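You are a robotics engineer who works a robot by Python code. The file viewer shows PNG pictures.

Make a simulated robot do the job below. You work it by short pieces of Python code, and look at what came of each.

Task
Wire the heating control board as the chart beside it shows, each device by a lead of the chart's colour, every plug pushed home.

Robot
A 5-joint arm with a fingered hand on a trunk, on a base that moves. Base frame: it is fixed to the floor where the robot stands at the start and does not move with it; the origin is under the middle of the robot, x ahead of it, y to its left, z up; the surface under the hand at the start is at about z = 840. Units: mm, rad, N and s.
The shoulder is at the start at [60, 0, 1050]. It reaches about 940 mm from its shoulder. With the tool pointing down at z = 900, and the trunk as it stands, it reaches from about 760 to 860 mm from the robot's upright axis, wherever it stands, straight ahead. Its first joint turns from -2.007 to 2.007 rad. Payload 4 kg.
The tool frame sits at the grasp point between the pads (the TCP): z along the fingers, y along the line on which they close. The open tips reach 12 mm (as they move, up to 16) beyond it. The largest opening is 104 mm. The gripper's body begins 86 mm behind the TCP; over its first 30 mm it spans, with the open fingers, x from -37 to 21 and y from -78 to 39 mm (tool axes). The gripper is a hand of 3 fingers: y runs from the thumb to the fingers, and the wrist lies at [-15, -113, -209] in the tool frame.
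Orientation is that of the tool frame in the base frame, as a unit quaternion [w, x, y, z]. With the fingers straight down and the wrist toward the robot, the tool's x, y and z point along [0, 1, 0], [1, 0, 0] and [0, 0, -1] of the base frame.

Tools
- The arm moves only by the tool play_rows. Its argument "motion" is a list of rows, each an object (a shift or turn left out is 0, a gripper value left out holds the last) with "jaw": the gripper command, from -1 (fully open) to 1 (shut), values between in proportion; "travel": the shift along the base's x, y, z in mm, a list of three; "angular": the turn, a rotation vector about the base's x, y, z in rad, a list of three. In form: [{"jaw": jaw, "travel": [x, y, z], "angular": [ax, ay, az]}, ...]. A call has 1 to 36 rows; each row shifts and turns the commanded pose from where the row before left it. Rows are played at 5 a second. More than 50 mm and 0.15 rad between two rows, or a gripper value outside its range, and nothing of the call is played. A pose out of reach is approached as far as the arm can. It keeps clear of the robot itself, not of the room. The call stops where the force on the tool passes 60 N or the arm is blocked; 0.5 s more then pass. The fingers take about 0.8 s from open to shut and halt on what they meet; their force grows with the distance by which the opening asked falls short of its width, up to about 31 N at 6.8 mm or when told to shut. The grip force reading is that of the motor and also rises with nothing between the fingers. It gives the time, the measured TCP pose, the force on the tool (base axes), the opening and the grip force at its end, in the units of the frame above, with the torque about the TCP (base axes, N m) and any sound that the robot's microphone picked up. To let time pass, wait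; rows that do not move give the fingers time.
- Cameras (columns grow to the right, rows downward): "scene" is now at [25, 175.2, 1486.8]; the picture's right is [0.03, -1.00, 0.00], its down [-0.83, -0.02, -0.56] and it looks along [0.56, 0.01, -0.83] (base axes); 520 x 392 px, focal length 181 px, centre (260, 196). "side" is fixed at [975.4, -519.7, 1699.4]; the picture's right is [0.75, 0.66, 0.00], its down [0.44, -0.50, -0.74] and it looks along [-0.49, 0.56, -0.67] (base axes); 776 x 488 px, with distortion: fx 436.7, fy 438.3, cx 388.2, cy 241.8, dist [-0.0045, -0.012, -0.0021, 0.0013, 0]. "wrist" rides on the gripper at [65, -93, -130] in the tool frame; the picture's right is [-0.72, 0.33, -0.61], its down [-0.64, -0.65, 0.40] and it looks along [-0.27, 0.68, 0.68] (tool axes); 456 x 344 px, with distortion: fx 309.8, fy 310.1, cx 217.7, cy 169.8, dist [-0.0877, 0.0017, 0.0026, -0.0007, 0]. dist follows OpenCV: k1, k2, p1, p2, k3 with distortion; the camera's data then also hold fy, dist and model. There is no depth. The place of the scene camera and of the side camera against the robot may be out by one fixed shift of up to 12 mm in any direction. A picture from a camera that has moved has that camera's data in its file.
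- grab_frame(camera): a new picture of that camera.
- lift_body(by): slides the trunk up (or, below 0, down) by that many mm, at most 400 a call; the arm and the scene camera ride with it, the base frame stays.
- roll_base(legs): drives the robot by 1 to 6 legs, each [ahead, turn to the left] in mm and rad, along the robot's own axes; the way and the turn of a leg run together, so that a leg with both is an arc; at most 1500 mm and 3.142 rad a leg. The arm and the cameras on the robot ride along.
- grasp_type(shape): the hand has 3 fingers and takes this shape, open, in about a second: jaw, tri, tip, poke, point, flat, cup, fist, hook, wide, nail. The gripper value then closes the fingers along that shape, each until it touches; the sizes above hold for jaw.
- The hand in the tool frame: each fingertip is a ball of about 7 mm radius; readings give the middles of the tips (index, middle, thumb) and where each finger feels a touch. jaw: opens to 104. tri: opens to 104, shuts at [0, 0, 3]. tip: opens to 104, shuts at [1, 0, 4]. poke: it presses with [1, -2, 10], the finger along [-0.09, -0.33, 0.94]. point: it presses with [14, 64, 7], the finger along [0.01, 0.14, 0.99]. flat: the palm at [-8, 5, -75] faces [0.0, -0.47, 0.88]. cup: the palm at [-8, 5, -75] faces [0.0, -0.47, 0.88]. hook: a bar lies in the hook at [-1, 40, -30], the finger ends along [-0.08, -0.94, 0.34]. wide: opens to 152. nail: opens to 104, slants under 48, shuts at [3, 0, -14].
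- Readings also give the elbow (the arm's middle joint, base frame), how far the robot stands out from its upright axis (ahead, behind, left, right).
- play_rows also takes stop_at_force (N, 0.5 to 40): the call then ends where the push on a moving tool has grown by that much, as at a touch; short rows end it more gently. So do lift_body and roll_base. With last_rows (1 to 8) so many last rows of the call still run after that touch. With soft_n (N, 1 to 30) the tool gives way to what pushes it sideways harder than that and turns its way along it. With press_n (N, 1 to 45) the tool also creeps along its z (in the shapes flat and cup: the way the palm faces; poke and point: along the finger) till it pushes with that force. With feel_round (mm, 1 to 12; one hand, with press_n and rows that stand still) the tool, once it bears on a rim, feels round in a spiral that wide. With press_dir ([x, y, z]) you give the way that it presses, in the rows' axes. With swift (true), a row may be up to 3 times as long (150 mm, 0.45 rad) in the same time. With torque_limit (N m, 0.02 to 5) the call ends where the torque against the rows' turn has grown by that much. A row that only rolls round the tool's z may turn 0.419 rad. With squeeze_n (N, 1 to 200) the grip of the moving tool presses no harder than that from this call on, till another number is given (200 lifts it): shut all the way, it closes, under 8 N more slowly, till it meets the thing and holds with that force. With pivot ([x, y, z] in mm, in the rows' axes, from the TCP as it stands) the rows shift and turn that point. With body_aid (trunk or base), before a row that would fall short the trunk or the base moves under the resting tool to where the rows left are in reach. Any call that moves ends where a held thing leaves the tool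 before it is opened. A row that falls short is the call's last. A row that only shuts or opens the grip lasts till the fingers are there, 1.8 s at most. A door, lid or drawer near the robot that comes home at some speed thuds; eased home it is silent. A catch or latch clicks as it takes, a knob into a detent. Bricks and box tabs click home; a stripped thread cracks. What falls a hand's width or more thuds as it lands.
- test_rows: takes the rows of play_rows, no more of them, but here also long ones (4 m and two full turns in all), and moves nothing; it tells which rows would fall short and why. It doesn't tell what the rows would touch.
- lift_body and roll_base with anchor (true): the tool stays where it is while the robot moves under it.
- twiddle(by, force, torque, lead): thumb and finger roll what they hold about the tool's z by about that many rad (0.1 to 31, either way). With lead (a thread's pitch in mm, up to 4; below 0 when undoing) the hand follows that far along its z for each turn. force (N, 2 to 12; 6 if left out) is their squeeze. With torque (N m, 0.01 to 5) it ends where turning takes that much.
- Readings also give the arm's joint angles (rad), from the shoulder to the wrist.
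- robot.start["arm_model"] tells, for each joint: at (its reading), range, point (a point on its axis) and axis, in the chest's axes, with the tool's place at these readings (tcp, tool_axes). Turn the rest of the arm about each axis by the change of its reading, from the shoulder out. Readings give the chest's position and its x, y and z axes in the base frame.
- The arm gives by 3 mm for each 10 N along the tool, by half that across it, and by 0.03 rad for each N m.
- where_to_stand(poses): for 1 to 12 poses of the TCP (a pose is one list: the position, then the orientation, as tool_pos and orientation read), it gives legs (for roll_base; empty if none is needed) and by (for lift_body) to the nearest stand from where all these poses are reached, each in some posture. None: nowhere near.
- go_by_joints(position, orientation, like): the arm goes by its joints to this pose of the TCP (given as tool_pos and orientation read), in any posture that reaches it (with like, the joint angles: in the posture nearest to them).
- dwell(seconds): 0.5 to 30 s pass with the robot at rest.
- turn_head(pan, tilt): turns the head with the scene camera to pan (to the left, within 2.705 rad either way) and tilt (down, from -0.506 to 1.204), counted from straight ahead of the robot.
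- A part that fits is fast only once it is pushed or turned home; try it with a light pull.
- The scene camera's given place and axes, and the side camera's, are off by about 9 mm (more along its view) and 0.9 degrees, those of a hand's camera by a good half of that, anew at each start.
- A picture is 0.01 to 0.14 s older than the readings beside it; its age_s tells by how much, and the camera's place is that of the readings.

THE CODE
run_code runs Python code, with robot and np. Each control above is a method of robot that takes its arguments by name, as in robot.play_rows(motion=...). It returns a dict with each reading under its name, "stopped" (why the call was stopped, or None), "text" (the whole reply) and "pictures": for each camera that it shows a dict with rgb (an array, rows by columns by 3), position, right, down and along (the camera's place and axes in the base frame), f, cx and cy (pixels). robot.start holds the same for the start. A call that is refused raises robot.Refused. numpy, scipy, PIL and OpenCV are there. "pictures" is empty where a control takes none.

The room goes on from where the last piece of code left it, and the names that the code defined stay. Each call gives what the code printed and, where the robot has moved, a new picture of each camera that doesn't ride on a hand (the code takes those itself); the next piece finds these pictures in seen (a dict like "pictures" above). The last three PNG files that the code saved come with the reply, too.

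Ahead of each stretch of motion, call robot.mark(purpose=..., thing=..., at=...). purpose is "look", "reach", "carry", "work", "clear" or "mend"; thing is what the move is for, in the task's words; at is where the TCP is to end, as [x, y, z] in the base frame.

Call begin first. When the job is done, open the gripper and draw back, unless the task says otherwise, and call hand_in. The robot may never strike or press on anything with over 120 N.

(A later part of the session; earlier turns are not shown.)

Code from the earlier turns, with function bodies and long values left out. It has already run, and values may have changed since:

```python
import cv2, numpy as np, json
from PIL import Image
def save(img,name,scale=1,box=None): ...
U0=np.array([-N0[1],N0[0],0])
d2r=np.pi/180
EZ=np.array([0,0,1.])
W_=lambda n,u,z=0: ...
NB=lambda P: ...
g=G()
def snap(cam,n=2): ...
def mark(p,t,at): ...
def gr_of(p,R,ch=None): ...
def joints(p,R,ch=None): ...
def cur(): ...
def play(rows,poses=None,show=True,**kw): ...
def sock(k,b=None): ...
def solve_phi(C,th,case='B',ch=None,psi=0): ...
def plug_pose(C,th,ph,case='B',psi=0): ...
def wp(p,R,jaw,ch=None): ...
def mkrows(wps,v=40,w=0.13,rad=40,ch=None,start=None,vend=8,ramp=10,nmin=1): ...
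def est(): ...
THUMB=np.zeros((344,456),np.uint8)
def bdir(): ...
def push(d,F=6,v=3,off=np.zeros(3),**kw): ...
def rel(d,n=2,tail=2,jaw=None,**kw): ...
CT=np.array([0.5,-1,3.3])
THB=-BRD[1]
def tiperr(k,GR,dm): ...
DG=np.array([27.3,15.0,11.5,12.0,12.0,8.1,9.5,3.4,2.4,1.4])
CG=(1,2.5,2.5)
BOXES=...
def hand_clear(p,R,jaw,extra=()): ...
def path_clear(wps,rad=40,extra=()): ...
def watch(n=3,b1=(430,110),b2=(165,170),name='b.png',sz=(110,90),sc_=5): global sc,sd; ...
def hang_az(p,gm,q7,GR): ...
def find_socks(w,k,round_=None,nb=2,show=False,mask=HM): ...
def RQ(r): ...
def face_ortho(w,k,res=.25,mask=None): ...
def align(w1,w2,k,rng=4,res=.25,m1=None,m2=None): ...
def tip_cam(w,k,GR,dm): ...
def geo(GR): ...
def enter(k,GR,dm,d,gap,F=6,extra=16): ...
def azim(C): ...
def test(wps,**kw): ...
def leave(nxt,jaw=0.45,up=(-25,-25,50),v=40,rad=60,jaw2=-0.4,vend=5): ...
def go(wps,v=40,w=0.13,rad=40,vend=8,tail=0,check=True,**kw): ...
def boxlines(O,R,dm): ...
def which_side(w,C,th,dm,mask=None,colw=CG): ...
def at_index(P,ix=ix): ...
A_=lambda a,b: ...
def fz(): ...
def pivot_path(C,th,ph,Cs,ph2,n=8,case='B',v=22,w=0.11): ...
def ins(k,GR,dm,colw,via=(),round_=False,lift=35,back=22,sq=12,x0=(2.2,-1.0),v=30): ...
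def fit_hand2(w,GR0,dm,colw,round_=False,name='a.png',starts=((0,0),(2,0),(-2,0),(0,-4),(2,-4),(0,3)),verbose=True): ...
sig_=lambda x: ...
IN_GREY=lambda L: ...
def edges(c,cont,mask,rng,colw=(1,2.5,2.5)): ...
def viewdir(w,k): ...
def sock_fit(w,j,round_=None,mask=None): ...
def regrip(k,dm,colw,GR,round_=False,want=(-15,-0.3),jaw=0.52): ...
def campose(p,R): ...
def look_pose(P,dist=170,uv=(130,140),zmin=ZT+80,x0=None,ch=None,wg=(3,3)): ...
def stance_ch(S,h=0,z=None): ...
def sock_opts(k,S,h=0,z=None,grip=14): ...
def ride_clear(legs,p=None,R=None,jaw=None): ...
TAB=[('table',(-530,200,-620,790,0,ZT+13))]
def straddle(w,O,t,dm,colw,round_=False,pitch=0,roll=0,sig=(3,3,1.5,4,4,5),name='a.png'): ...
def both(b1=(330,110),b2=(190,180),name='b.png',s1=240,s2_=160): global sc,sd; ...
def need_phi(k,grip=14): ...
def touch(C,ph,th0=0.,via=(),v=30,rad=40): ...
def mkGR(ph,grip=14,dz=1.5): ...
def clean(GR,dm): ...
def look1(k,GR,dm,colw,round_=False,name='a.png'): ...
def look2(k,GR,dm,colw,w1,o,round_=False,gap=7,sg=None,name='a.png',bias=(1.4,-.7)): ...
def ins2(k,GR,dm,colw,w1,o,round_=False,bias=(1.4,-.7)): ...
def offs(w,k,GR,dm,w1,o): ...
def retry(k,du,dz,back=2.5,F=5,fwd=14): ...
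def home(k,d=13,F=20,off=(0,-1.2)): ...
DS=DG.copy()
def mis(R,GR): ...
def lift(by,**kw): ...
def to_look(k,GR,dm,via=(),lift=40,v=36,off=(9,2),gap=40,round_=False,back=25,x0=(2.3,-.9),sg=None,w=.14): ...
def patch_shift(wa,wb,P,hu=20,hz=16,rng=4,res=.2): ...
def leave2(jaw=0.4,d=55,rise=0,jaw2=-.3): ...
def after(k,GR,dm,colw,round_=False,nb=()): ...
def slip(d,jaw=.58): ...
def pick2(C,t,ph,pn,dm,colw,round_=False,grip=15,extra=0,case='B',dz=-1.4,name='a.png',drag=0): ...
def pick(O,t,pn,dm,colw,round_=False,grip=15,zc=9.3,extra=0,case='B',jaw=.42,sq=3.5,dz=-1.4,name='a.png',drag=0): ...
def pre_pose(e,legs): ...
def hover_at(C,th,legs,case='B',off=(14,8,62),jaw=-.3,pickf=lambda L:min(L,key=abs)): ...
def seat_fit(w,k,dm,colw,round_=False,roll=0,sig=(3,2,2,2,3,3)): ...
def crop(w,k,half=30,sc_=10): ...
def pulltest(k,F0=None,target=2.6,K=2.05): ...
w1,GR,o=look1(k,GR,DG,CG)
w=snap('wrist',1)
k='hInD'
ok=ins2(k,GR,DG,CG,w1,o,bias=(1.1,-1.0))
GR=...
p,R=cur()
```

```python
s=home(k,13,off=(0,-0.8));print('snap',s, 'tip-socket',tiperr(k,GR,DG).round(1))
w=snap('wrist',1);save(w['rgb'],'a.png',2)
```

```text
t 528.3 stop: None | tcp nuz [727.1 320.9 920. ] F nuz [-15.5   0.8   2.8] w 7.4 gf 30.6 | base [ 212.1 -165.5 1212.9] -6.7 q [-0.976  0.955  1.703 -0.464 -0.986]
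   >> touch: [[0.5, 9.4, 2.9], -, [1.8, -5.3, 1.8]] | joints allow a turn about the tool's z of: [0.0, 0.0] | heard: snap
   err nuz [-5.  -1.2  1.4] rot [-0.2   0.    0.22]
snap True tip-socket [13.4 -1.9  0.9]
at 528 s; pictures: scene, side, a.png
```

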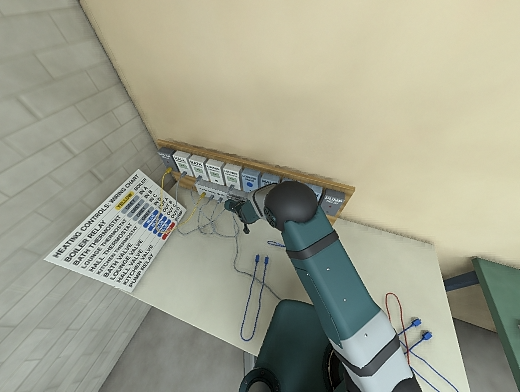

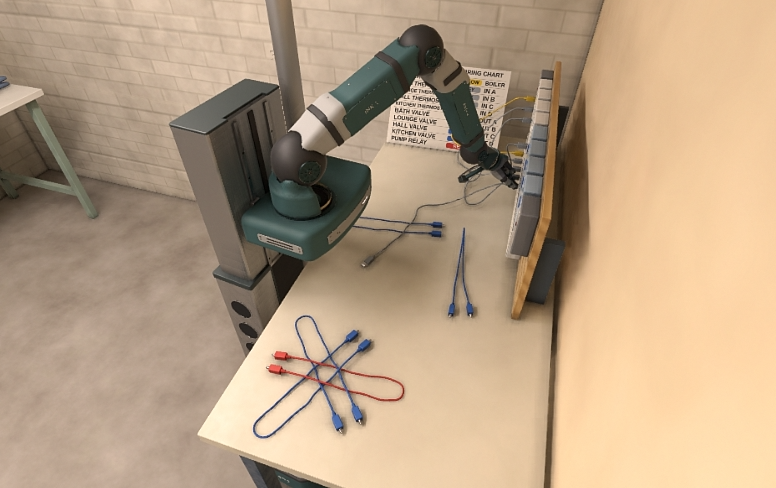

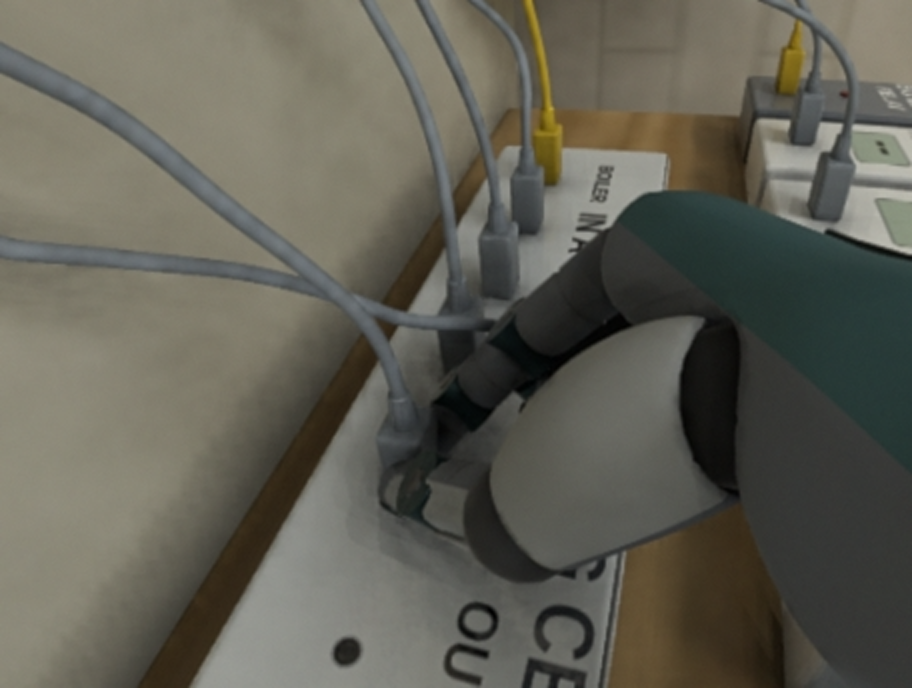

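```python
r=pulltest(k)
w=leave(True,jaw2=0.1);save(w['rgb'],'a.png',2)
```

```text
t 529.6 stop: None | tcp nuz [724.  321.8 918.4] F nuz [ 0.6 -1.   1.7] w 7.4 gf 31.2 | base [ 215.  -165.1 1212.2] -6.7 q [-0.981  0.951  1.714 -0.478 -0.984]
   >> mean force: [-0.05, -0.83, 1.6] | touch: [[0.4, 9.5, 3.7], -, [-0.1, -6.2, 1.6]] | joints allow a turn about the tool's z of: [0.0, 0.0]
   mean F nuz [-0.39 -0.74  1.6 ]
t 532.1 stop: None | tcp nuz [700.9 297.3 967.9] F nuz [-0.8 -0.8  0.9] w 43.4 gf 0.0 | base [ 215.2 -164.7 1212.2] -6.7 q [-0.984  0.773  1.895 -0.482 -0.988]
   >> joints allow a turn about the tool's z of: [0.0, 0.0]
   err nuz [2.  0.9 0. ] rot [-0.18 -0.22  0.29]
at 532 s; pictures: scene, side, a.png
```

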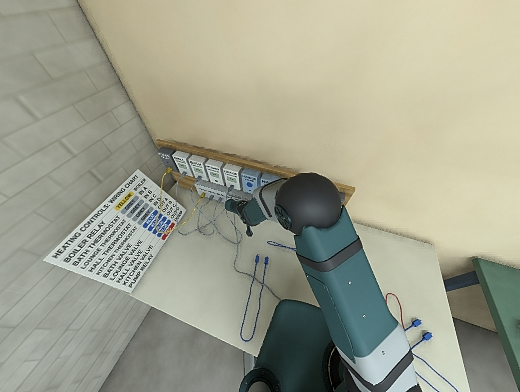

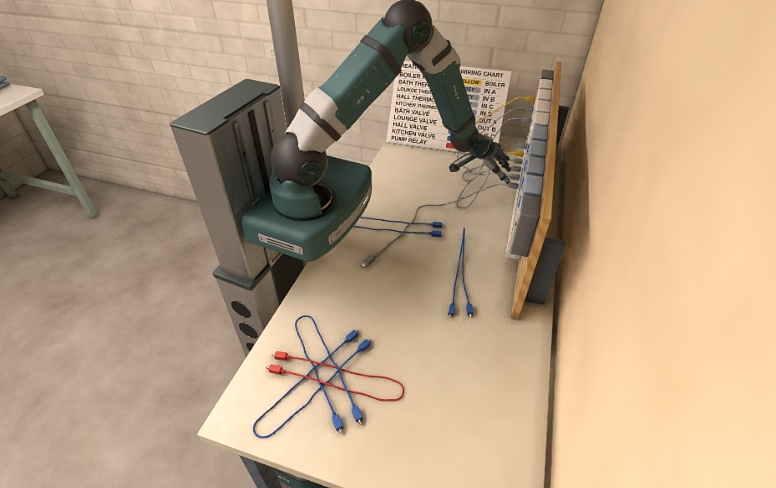

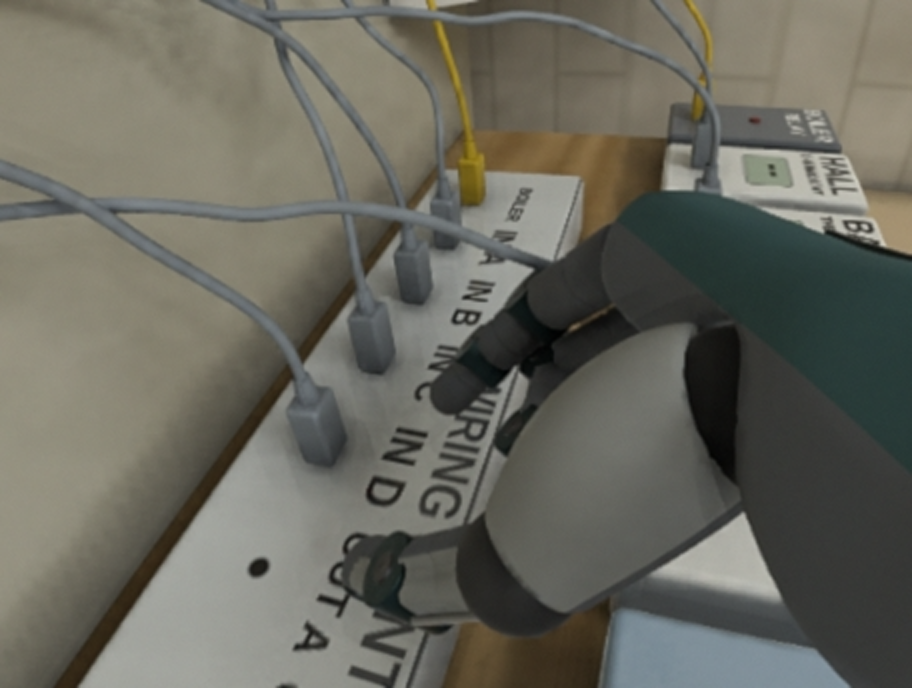

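```python
print(BOXES); print(TAB)
k='dLoungeT';C=sock(k)-bdir()*17+EZ*0.5+U0*1.5;ph=max(solve_phi(C,THB));p,R=plug_pose(C,THB,ph);print(ph/d2r,NB(p),joints(p,R),gr_of(p,R))
p0,R0_=cur();gm,q7,_=gr_of(p0,R0_);e=wp(p,R,.35)
PL=[('plugL',(-45,0,331,349,1036,1052))]
print(hand_clear(p0,R0_,.1,PL))
wps=[(p0+W_(-8,-6,70),gm,q7,.2),(W_(702,305,1088),e[1],e[2],.3),(p+W_(-12,0,36),e[1],e[2],.35)]
print(path_clear(wps,[30,25,10],PL))
```

```text
{'hub': (0, 42, 25, 570, 882, 976), 'dev': (0, 42, -120, 714, 1023, 1139), 'board': (40, 60, -145, 740, 841, 1160), 'wall': (135, 300, -3000, 3000, 0, 3000)}
[('table', (-530, 200, -620, 790, 0, 854.0))]
37.3419445483845 [ 720.574  341.86  1047.84 ] (array([-1.   ,  0.689,  1.678, -0.108, -0.903]), 519.448463591388) (2.258719956252774, -0.9029181388373775, 3.016866191503765e-18)
(15.8, 'plugL', array([-16.,  30., -57.]))
(-2.9, 'plugL', array([-13.,  35., -22.]))
at 532 s; pictures: none, as the robot has not moved
```

```python
for a,b,c_ in [((-12,-12,70),(695,290,1095),(-14,0,44)),((-12,-14,80),(695,285,1100),(-14,0,48)),((-16,-14,80),(690,285,1100),(-16,0,48))]:
    wps=[(p0+W_(*a),gm,q7,.2),(W_(*b),e[1],e[2],.3),(p+W_(*c_),e[1],e[2],.35)]
    print(path_clear(wps,[30,25,10],PL), path_clear(wps+[(p+W_(-6,0,22),e[1],e[2],.35)],[30,25,10,5],PL))
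print(hand_clear(p,R,.35,PL),hand_clear(p+W_(-6,0,22),R,.35,PL))
```

```text
(1.3, 'plugL', array([-13.,  35., -22.])) (1.2, 'plugL', array([-13.,  35., -22.]))
(0.8, 'plugL', array([-13.,  35., -22.])) (0.8, 'plugL', array([-13.,  35., -22.]))
(2.5, 'plugL', array([-13.,  35., -22.])) (2.6, 'plugL', array([-13.,  35., -22.]))
(4.3, 'plugL', array([  0., -23.,   3.])) (11.8, 'plugL', array([  0., -23.,   3.]))
at 532 s; pictures: none, as the robot has not moved
```

```python
def clear_list(wps,rad,extra=()):
    rows,poses=mkrows(wps,30,.1,rad,start=est())
    for (p_,R_),r in zip(poses,rows): print(NB(p_).round(),hand_clear(p_,R_,r['jaw'],extra))
wps=[(p0+W_(-14,-22,50),gm,q7,.2),(W_(690,275,1100),e[1],e[2],.3),(p+W_(-16,0,48),e[1],e[2],.35),(p+W_(-6,0,22),e[1],e[2],.35)]
clear_list(wps,[30,25,10,5],PL)
```

```text
[695. 289. 986.] (11.9, 'plugL', array([-14.,  33., -39.]))
[ 690.  280. 1011.] (10.6, 'plugL', array([-13.,  35., -22.]))
[ 688.  275. 1039.] (17.6, 'plugL', array([-13.,  35., -22.]))
[ 689.  275. 1067.] (24.3, 'plugL', array([ 2., 32., -6.]))
[ 691.  281. 1094.] (38.2, 'dev', array([  0., -23.,   3.]))
[ 697.  307. 1098.] (32.2, 'dev', array([  0., -23.,   3.]))
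[ 703.  334. 1096.] (26.1, 'dev', array([  0., -23.,   3.]))
[ 710.  342. 1081.] (18.8, 'dev', array([  0., -23.,   3.]))
[ 715.  342. 1070.] (11.7, 'plugL', array([  0., -23.,   3.]))
at 532 s; pictures: none, as the robot has not moved
```

```python
g.thing='lounge thermostat plug';mark('mend',g.thing,p)
go(wps,v=32,w=.12,rad=[30,25,10,5],vend=4)
w=snap('wrist',2);save(w['rgb'],'b.png',2)
pz,O_,R_=straddle(w,sock(k)-bdir()*2,THB,DG,CG,sig=(3,2,2,3,3,4))
```

```text
t 534.3 stop: None | tcp nuz [ 715.   339.5 1069.9] F nuz [-0.2  0.4  0.5] w 32.4 gf 0.0 | base [ 215.1 -165.  1212.2] -6.7 q [-1.005  0.637  1.695 -0.068 -0.904]
   >> joints allow a turn about the tool's z of: [0.0, 0.0]
   err nuz [ 0.4 -2.4  0.1] rot [-0.16  0.06 -0.08]
offset [ 0.3 -0.4  1.8  2.7 -0.9 -2.2] rms 0.27 n 65 pinch in plug [-20.2   0.5  22. ] front [ 737.4  338.3 1046.4]
at 534 s; pictures: scene, side, b.png, a.png
```

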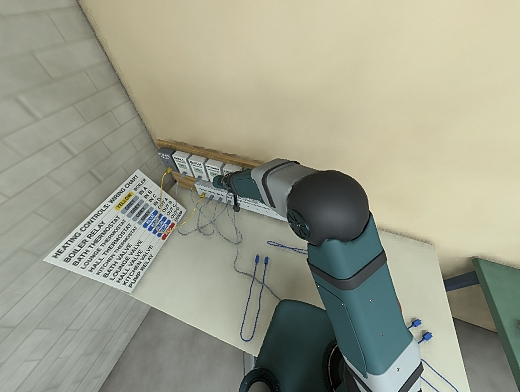

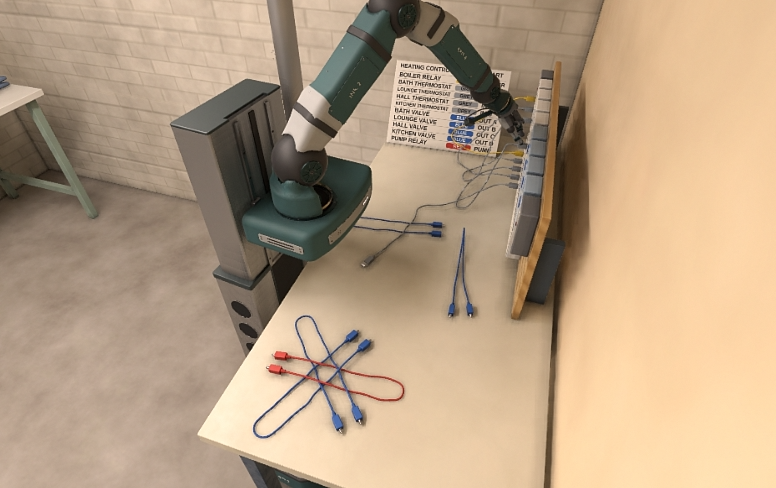

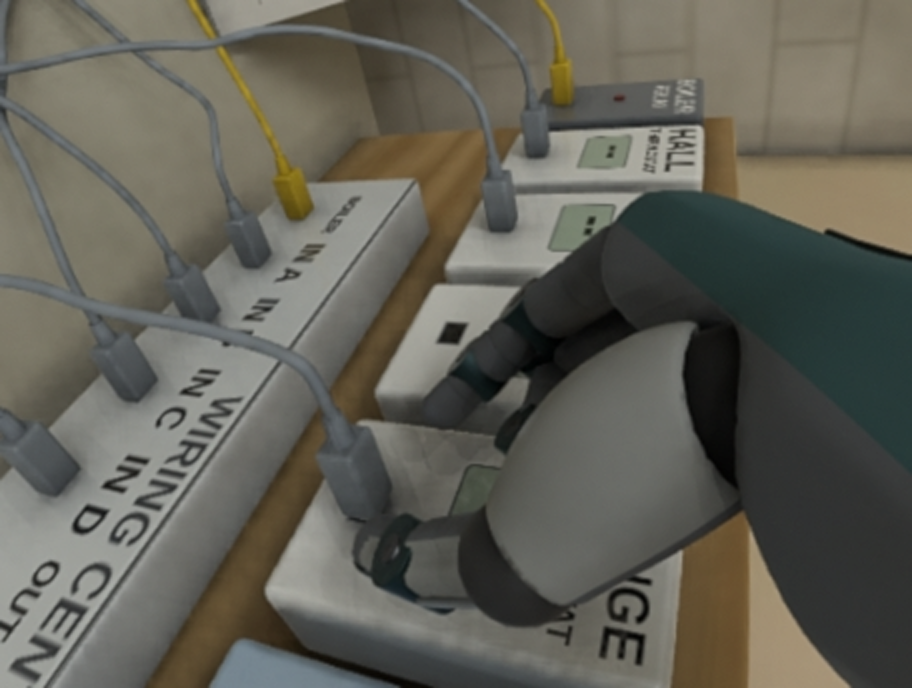

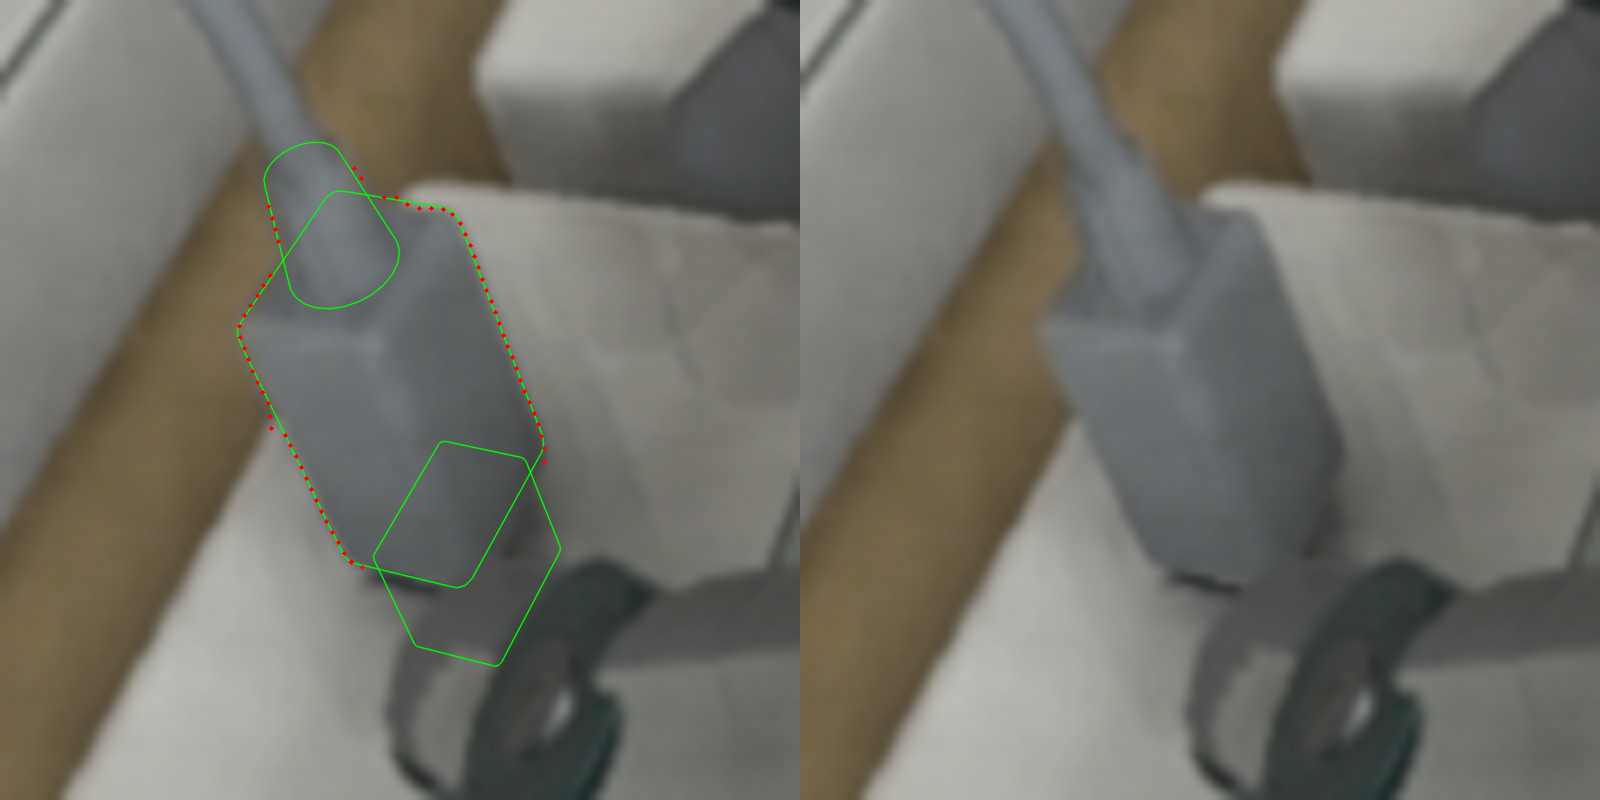

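```python
p,R=cur();gm,q7,_=gr_of(p,R);g.cmd=None;d=R_@(np.array([-15,0,0.3])-pz);print(NB(d))
mark('mend',g.thing,p+d+bdir()*3)
go([(p+d,gm,q7,.45)],v=12,vend=3)
play([{'jaw':1}],squeeze_n=200);g.cmd=None
r=push(9,18,v=3,off=EZ*-0.3)
print('snap' in r['text'])
```

```text
[  5.548   0.284 -21.604]
t 535.3 stop: None | tcp nuz [ 719.2  340.8 1048.4] F nuz [-1.3  0.5 -0.2] w 26.9 gf 0.0 | base [ 215.  -164.9 1212.2] -6.7 q [-1.     0.688  1.681 -0.108 -0.902]
   >> joints allow a turn about the tool's z of: [0.0, 0.0]
   err nuz [-1.3  1.   0.1] rot [ 0.09 -0.12  0.03]
t 536.4 stop: None | tcp nuz [ 719.5  340.8 1048.4] F nuz [ 0.4 -0.2  0.2] w 8.5 gf 31.0 | base [ 215.2 -164.8 1212.2] -6.7 q [-1.     0.688  1.681 -0.108 -0.904]
   >> mean force: [-0.24, -0.26, 0.39] | touch: [[1.4, 6.6, 3.6], -, [0.2, -8.2, 2.9]] | joints allow a turn about the tool's z of: [0.0, 0.0]
t 537.5 stop: None | tcp nuz [ 722.7  341.5 1049.6] F nuz [-13.1  -1.3   1.5] w 7.1 gf 31.3 | base [ 213.2 -164.6 1213.2] -6.6 q [-0.995  0.696  1.663 -0.094 -0.902]
   >> touch: [[0.8, 8.0, 3.8], -, [1.8, -7.2, 2.8]] | joints allow a turn about the tool's z of: [0.0, 0.0]
   err nuz [-5.8  0.8  1.5] rot [-0.16  0.11  0.24]
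False
at 538 s; pictures: scene, side
```

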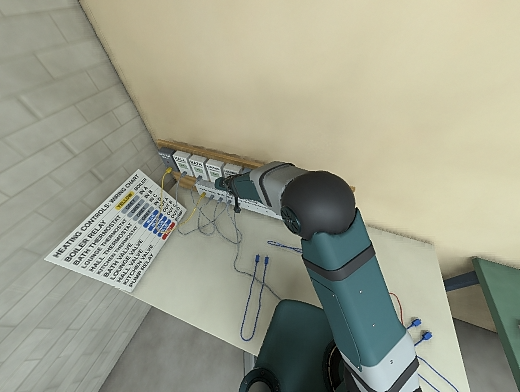

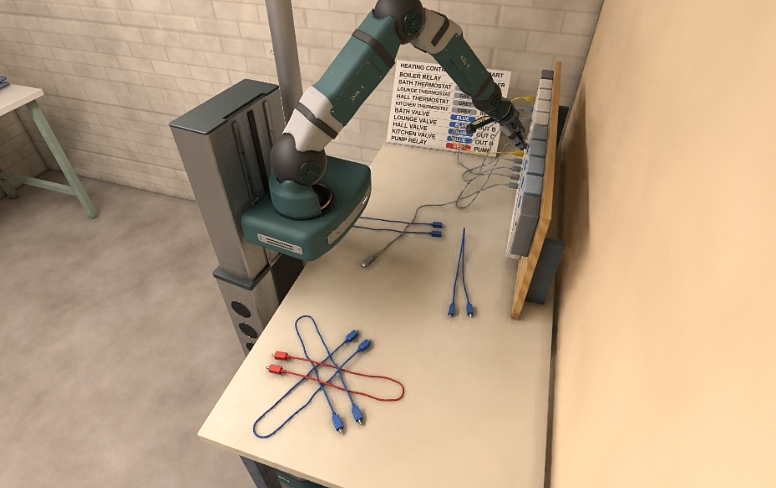

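```python
r=push(3,8,v=3);print('snap' in r['text'])
w=snap('wrist',2);Image.fromarray(crop(w,k,40,8)).save('a.png')
```

```text
t 538.2 stop: None | tcp nuz [ 722.5  342.  1049.3] F nuz [-19.1  -0.1   0.5] w 7.3 gf 30.9 | base [ 212.7 -164.6 1213.1] -6.7 q [-0.993  0.698  1.658 -0.087 -0.902]
   >> touch: [[1.3, 7.2, 4.3], -, [1.9, -7.1, 2.9]] | joints allow a turn about the tool's z of: [0.0, 0.0]
   err nuz [-6.1  1.   0.5] rot [-0.24  0.24  0.27]
False
at 538 s; pictures: scene, side, a.png
```

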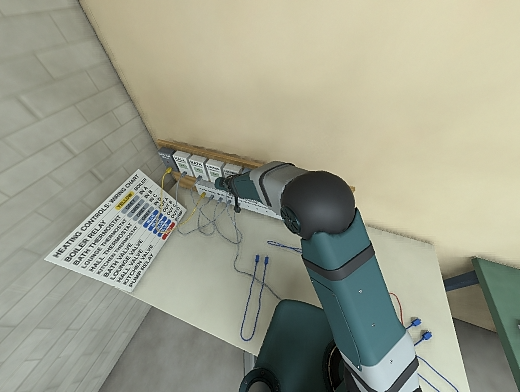

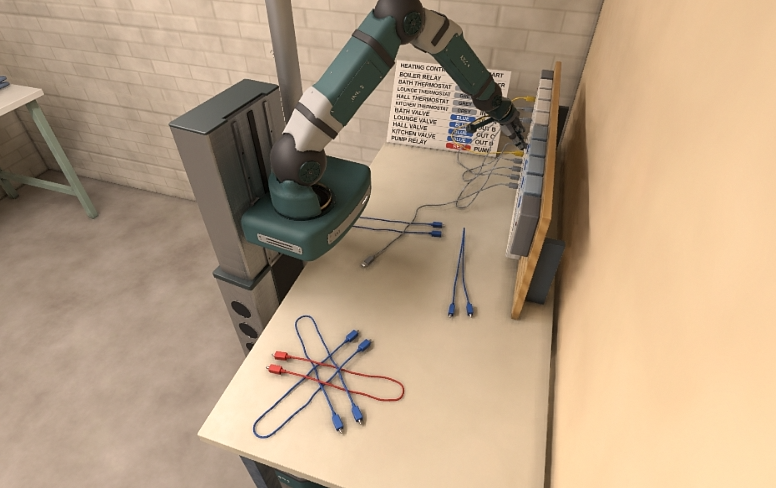

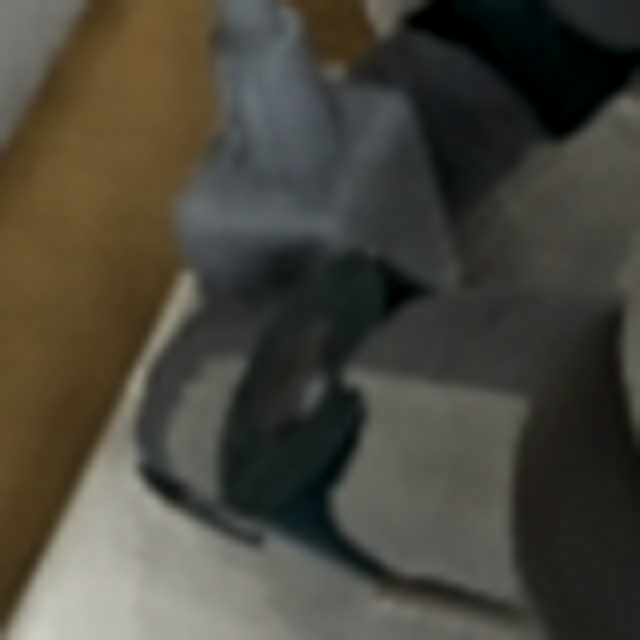

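```python
rel(-bdir()*8,3,1)
p,R=cur();mark('clear',g.thing,p+W_(-8,0,22))
play([{'jaw':.4}],show=False);p,R=cur();gm,q7,_=gr_of(p,R);g.cmd=None
go([(p+W_(-7,0,24),gm,q7,.3)],v=22,vend=10)
w=snap('wrist',2);Image.fromarray(seat_fit(w,k,DG,CG)).save('a.png');save(w['rgb'],'b.png',2)
```

```text
t 539.3 stop: None | tcp nuz [ 722.7  340.5 1048.9] F nuz [-4.5 -1.6  1.9] w 7.0 gf 31.1 | base [ 214.3 -165.2 1214.2] -6.7 q [-0.998  0.693  1.67  -0.099 -0.901]
   >> touch: [[1.4, 6.4, 3.5], -, [1.0, -6.3, 3.4]] | joints allow a turn about the tool's z of: [0.0, 0.0]
t 543.1 stop: None | tcp nuz [ 716.6  340.1 1071.4] F nuz [ 0.  -0.4  0.3] w 34.8 gf 0.0 | base [ 215.2 -165.3 1214. ] -6.7 q [-1.004  0.637  1.689 -0.065 -0.901]
   >> joints allow a turn about the tool's z of: [0.0, 0.0]
   err nuz [ 1.  -0.2 -1. ] rot [ 0.03 -0.25  0.06]
dLoungeT offset [-1.2 -0.   1.6  1.4  0.7 -2.1] rms 0.28
at 543 s; pictures: scene, side, a.png, b.png
```

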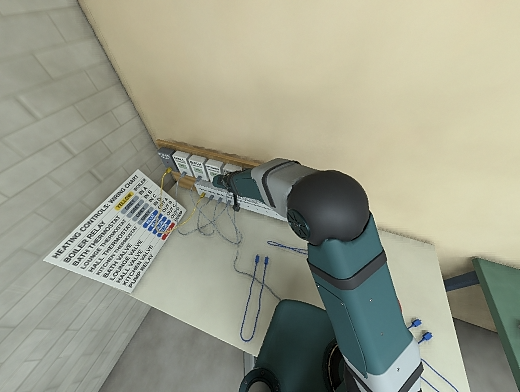

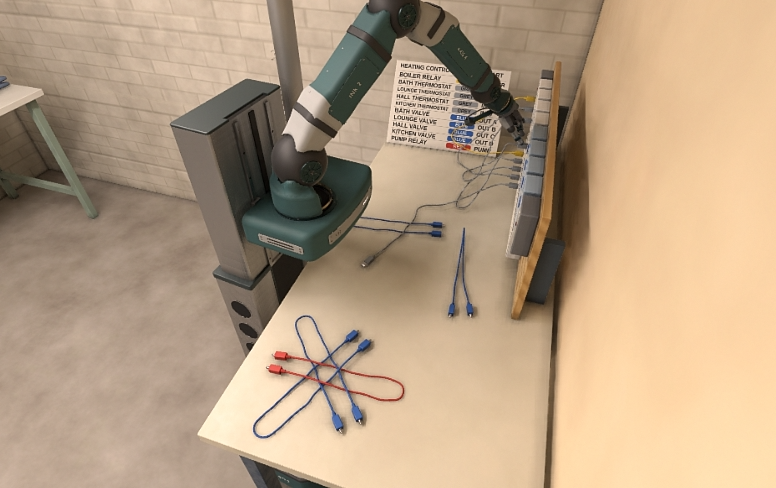

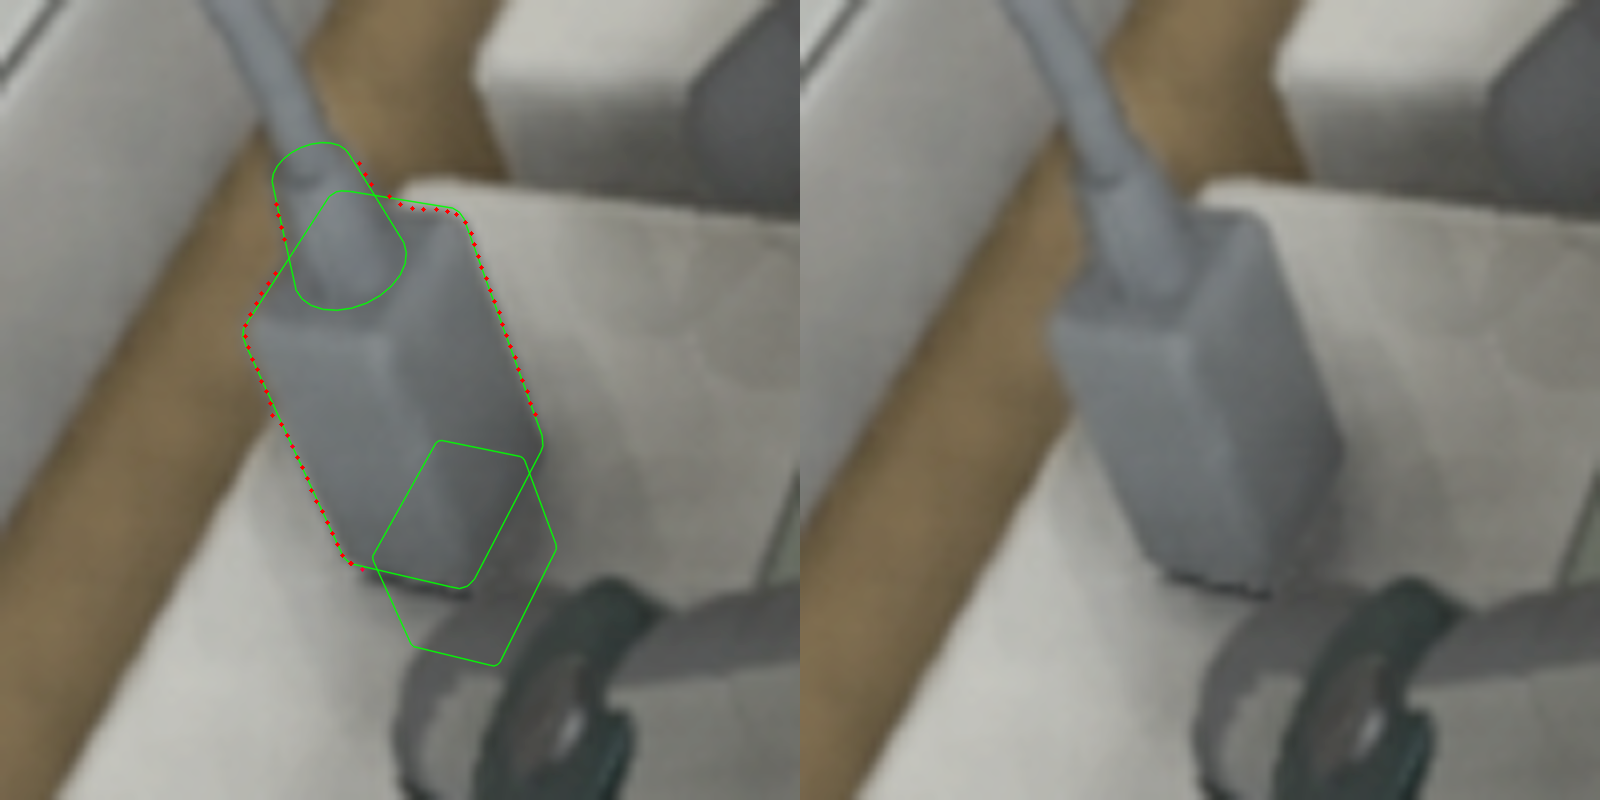

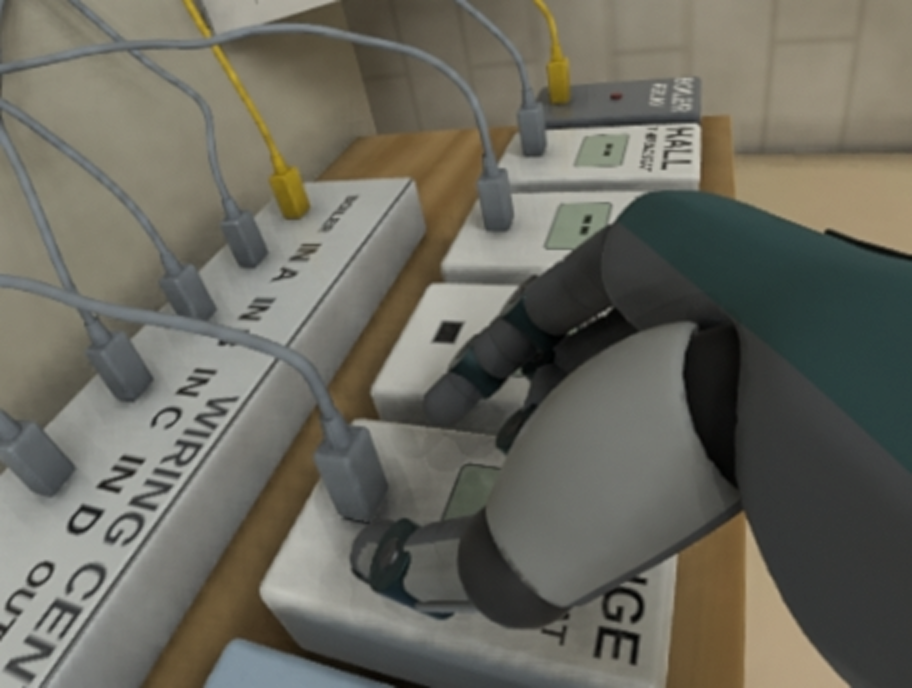

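```python
wL=w
for nm,v in list(globals().items()):
    if isinstance(v,dict) and 'rgb' in v and 'r' in v and v['rgb'].shape[0]==344: print(nm,v['r']['time_s'],NB(np.array(v['r']['tool_pos'])).round(),v['r']['grip_width'])
print({a:(b['r']['time_s'] if isinstance(b,dict) and 'r' in b else type(b).__name__) for a,b in vars(g).items()})
for kk in ['hInD','hInC','hInB','dBathT','dHallT']: seat_fit(w,kk,DG,CG)
print(sock_fit(w,'dKitT'))
import os;print(os.listdir('.'))
```

```text
c 420.7 [607. 183. 853.] 24.3
w 543.1 [ 717.  340. 1071.] 34.8
wr0 0.0 [ 337. -442. 1203.] 103.3
w1 522.7 [673. 332. 923.] 9.8
w2 403.7 [ 708.  504. 1046.] 7.2
w3 14.5 [ 667.  456. 1081.] 1.2
w4 18.4 [ 559.  471. 1140.] 0.0
cw 43.1 [ 622. -473.  915.] 88.8
w5 25.3 [ 435.  728. 1082.] 0.0
wl 502.5 [ 695.  317. 1099.] 62.5
w4a 16.0 [ 642.  455. 1092.] 0.0
w6 31.3 [ 520.  331. 1119.] 95.4
w7 39.2 [ 397. -327. 1120.] 95.4
wy 43.1 [ 622. -473.  915.] 88.8
cc 31.3 [ 520.  331. 1119.] 95.4
wa 74.3 [ 710.  678. 1047.] 6.9
wb 77.1 [ 719.  680. 1046.] 9.2
pic 303.3 [713. 370. 921.] 9.2
wX 325.5 [619. -21. 930.] 51.1
ww 369.0 [714. 475. 922.] 9.2
wL 543.1 [ 717.  340. 1071.] 34.8
{'r': 'dict', 'jaw': 'float', 'log': 'list', 'pics': 'list', 'cmd': 'tuple', 'thing': 'str', 'w1': 522.7, 'o': 'NoneType', 'GR': 'tuple', 'd': 'ndarray', 'gap': 'float64', 'inside': 'function', 'w2': 524.2, 'roll': 'int', 'w': 526.3}
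hInD offset [ 1.8  0.6  1.4 -0.5  0.6  0.3] rms 0.18
hInC offset [ 1.   0.7  1.3  0.1 -0.1 -1.1] rms 0.21
hInB offset [ 1.4  0.4  1.3  0.2 -0.2  0.3] rms 0.30
dBathT offset [ 1.  -0.5  1.   1.4 -0.2  0.2] rms 0.24
dHallT offset [ 1.  -0.4  1.   1.5 -0.6  0.2] rms 0.18
(np.float64(-1.5533983895015648), np.float64(1.8588198379468683), 0.09406521320521491, 1.0)
['now.json', '.link', '.new', 'a.png', '.mark', 'c.png', '.shown', 'printed.txt', 'pics', 'b.png']
at 543 s; pictures: none, as the robot has not moved
```

```python
ims=[]
for q in g.pics[-3:]:
    print(q['r']['time_s'],NB(np.array(q['r']['tool_pos'])).round(1),sock_fit(q,'dKitT',mask=THUMB))
    ims.append(seat_fit(q,'dLoungeT',DG,CG)[:,:800]);
    for kk in ['dBathT','hInD']:
        try: seat_fit(q,kk,DG,CG)
        except Exception as e: print(e)
Image.fromarray(np.hstack(ims)).resize((1800,600)).save('a.png')
print([(q['id'],q['r']['time_s'],NB(np.array(q['r']['tool_pos'])).round().tolist(),q['r']['grip_width'],NB(np.array(q['r']['contact_force'])).round(1)[0]) for q in g.pics if q['cam']=='wrist' and 485<q['r']['time_s']<505])
```

```text
534.3 [ 715.   339.5 1069.9] (np.float64(-1.8697233925873498), np.float64(2.163069971465761), 0.09695639288512303, 1.0)
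dLoungeT offset [-1.9 -0.7  1.8  1.5 -0.2 -1.3] rms 0.28
dBathT offset [ 1.2 -0.5  1.2  1.6 -0.2  0. ] rms 0.19
hInD offset [ 1.3 -0.5  1.5 -1.2  0.3  0.1] rms 0.27
538.2 [ 722.5  342.  1049.3] (np.float64(-2.6129521998942042), np.float64(1.5271174608696152), 0.16462947117132543, 1.0)
dLoungeT offset [-2.6  0.2  1.7  1.3  1.1 -0.7] rms 0.43
dBathT offset [ 1.6 -0.7  0.4  0.9 -0.3  0. ] rms 0.19
hInD offset [ 1.2 -0.2  2.  -0.4 -0.7  0.3] rms 0.28
543.1 [ 716.6  340.1 1071.4] (np.float64(-1.5533983895015648), np.float64(1.8588198379468683), 0.09406521320521491, 1.0)
dLoungeT offset [-1.2 -0.   1.6  1.4  0.7 -2.1] rms 0.28
dBathT offset [ 1.  -0.5  1.   1.4 -0.2  0.2] rms 0.24
hInD offset [ 1.8  0.6  1.4 -0.5  0.6  0.3] rms 0.18
[(240, 488.2, [600.0, 226.0, 851.0], 10.5, np.float64(-1.0)), (241, 491.6, [670.0, 350.0, 1050.0], 7.9, np.float64(0.4)), (242, 493.0, [705.0, 341.0, 1050.0], 7.9, np.float64(-0.6)), (243, 495.0, [720.0, 341.0, 1051.0], 8.4, np.float64(-3.3)), (244, 498.2, [723.0, 342.0, 1050.0], 5.8, np.float64(6.9)), (245, 502.5, [695.0, 317.0, 1099.0], 62.5, np.float64(-0.0))]
at 543 s; pictures: a.png
```

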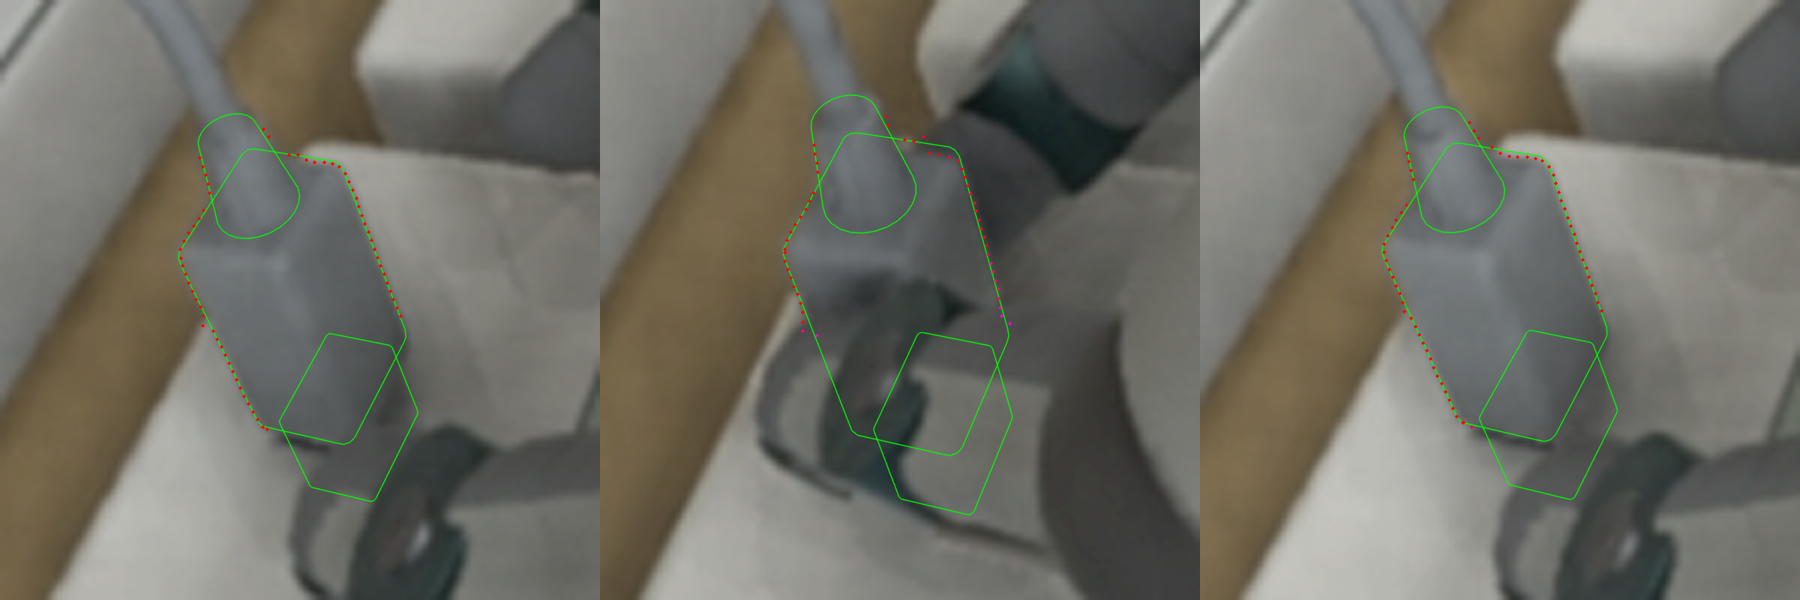

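```python
print(len(g.log),type(g.log[-1]));
def show_log(t0,t1):
    for r in g.log:
        if t0<=r['time_s']<=t1:
            print(r['time_s'],NB(np.array(r['tool_pos'])).round(1),'F',NB(np.array(r['contact_force'])).round(1),'w',r['grip_width'],r['gripper_force'],'snap' if 'snap' in r.get('text','') else '',[l for l in r.get('text','').split('\n') if 'heard' in l],r['fingertips'][0],r['fingertips'][2])
show_log(492,504);print();show_log(526,544)
for q in g.pics[242:246]:
    print(q['r']['time_s']);seat_fit(q,'dLoungeT',DG,CG)
```

```text
258 <class 'dict'>
493.0 [ 705.1  341.2 1050. ] F [-0.6  0.5 -1.1] w 7.9 16.0  [] [2.0, 10.4, 4.2] [1.6, -13.5, 2.9]
495.0 [ 720.5  341.3 1050.9] F [-3.3  1.8 -0.2] w 8.4 15.8  [] [1.7, 10.4, 4.0] [2.3, -12.5, 2.5]
495.5 [ 720.3  341.5 1050.7] F [-3.9  0.9  0.1] w 7.0 31.1  [] [0.9, 10.1, 4.7] [2.3, -12.5, 2.5]
496.8 [ 727.1  342.3 1050.5] F [-19.6  -0.4   2.4] w 6.1 30.9 snap ['heard: snap'] [0.9, 10.1, 4.7] [4.2, -11.9, 3.2]
498.2 [ 723.   342.3 1049.9] F [ 6.9 -1.1  1.9] w 5.8 31.0  [] [0.9, 10.1, 4.7] [0.9, -11.9, 2.8]
500.8 [ 724.6  341.5 1049.1] F [ 0.9 -0.9  1.3] w 29.9 0.0  [] [1.0, 21.8, 4.2] [0.8, -23.5, 2.5]
502.5 [ 695.2  317.1 1099.1] F [-0.   0.7  0. ] w 62.5 0.2  [] [0.1, 38.2, 4.0] [0.0, -39.7, 2.6]

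526.3 [719.1 322.6 919.3] F [-2.2  1.1  1.2] w 10.3 12.5  [] [0.9, 9.4, 2.7] [1.1, -9.6, 1.7]
527.0 [719.1 322.2 919.4] F [-2.7  1.4 -0.1] w 7.9 31.5  [] [1.0, 8.4, 3.1] [0.0, -8.3, 1.8]
528.3 [727.1 320.9 920. ] F [-15.5   0.8   2.8] w 7.4 30.6 snap ['heard: snap'] [0.9, 10.9, 3.5] [2.9, -7.6, 2.1]
529.6 [724.  321.8 918.4] F [ 0.6 -1.   1.7] w 7.4 31.2  [] [0.9, 10.9, 3.5] [0.0, -8.2, 2.1]
531.0 [723.9 321.4 917.9] F [-0.1  0.3  0.1] w 27.7 0.1  [] [0.1, 21.4, 4.5] [0.0, -21.8, 3.2]
532.1 [700.9 297.3 967.9] F [-0.8 -0.8  0.9] w 43.4 0.0  [] [0.2, 29.2, 4.9] [0.2, -30.7, 2.6]
534.3 [ 715.   339.5 1069.9] F [-0.2  0.4  0.5] w 32.4 0.0  [] [-0.6, 24.3, 4.3] [-0.6, -25.1, 2.6]
535.3 [ 719.2  340.8 1048.4] F [-1.3  0.5 -0.2] w 26.9 0.0  [] [-0.3, 21.2, 4.0] [-0.3, -21.5, 2.4]
536.4 [ 719.5  340.8 1048.4] F [ 0.4 -0.2  0.2] w 8.5 31.0  [] [1.5, 11.6, 3.5] [0.6, -11.2, 2.9]
537.5 [ 722.7  341.5 1049.6] F [-13.1  -1.3   1.5] w 7.1 31.3  [] [1.5, 11.6, 3.5] [2.2, -11.9, 2.7]
538.2 [ 722.5  342.  1049.3] F [-19.1  -0.1   0.5] w 7.3 30.9  [] [1.5, 11.6, 3.5] [2.3, -12.0, 2.5]
539.3 [ 722.7  340.5 1048.9] F [-4.5 -1.6  1.9] w 7.0 31.1  [] [1.5, 11.6, 3.5] [1.8, -12.2, 2.8]
542.3 [ 722.6  340.3 1048.4] F [ 0.  -1.4 -0.3] w 30.8 0.1  [] [0.4, 22.7, 4.3] [0.5, -23.7, 3.7]
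543.1 [ 716.6  340.1 1071.4] F [ 0.  -0.4  0.3] w 34.8 0.0  [] [-0.1, 25.0, 4.5] [0.2, -26.6, 2.6]
493.0
dLoungeT offset [ 0.3 -0.2 -0.   0.1  0.1  0.2] rms 0.87
495.0
dLoungeT offset [-4.3  0.7  0.9  1.7  1.4 -3.2] rms 0.39
498.2
dLoungeT offset [-1.3  0.6  1.2  0.8  0.7 -1.7] rms 0.42
502.5
dLoungeT offset [-1.4  0.3  2.4  0.8 -0.2 -1.9] rms 0.29
at 543 s; pictures: none, as the robot has not moved
```

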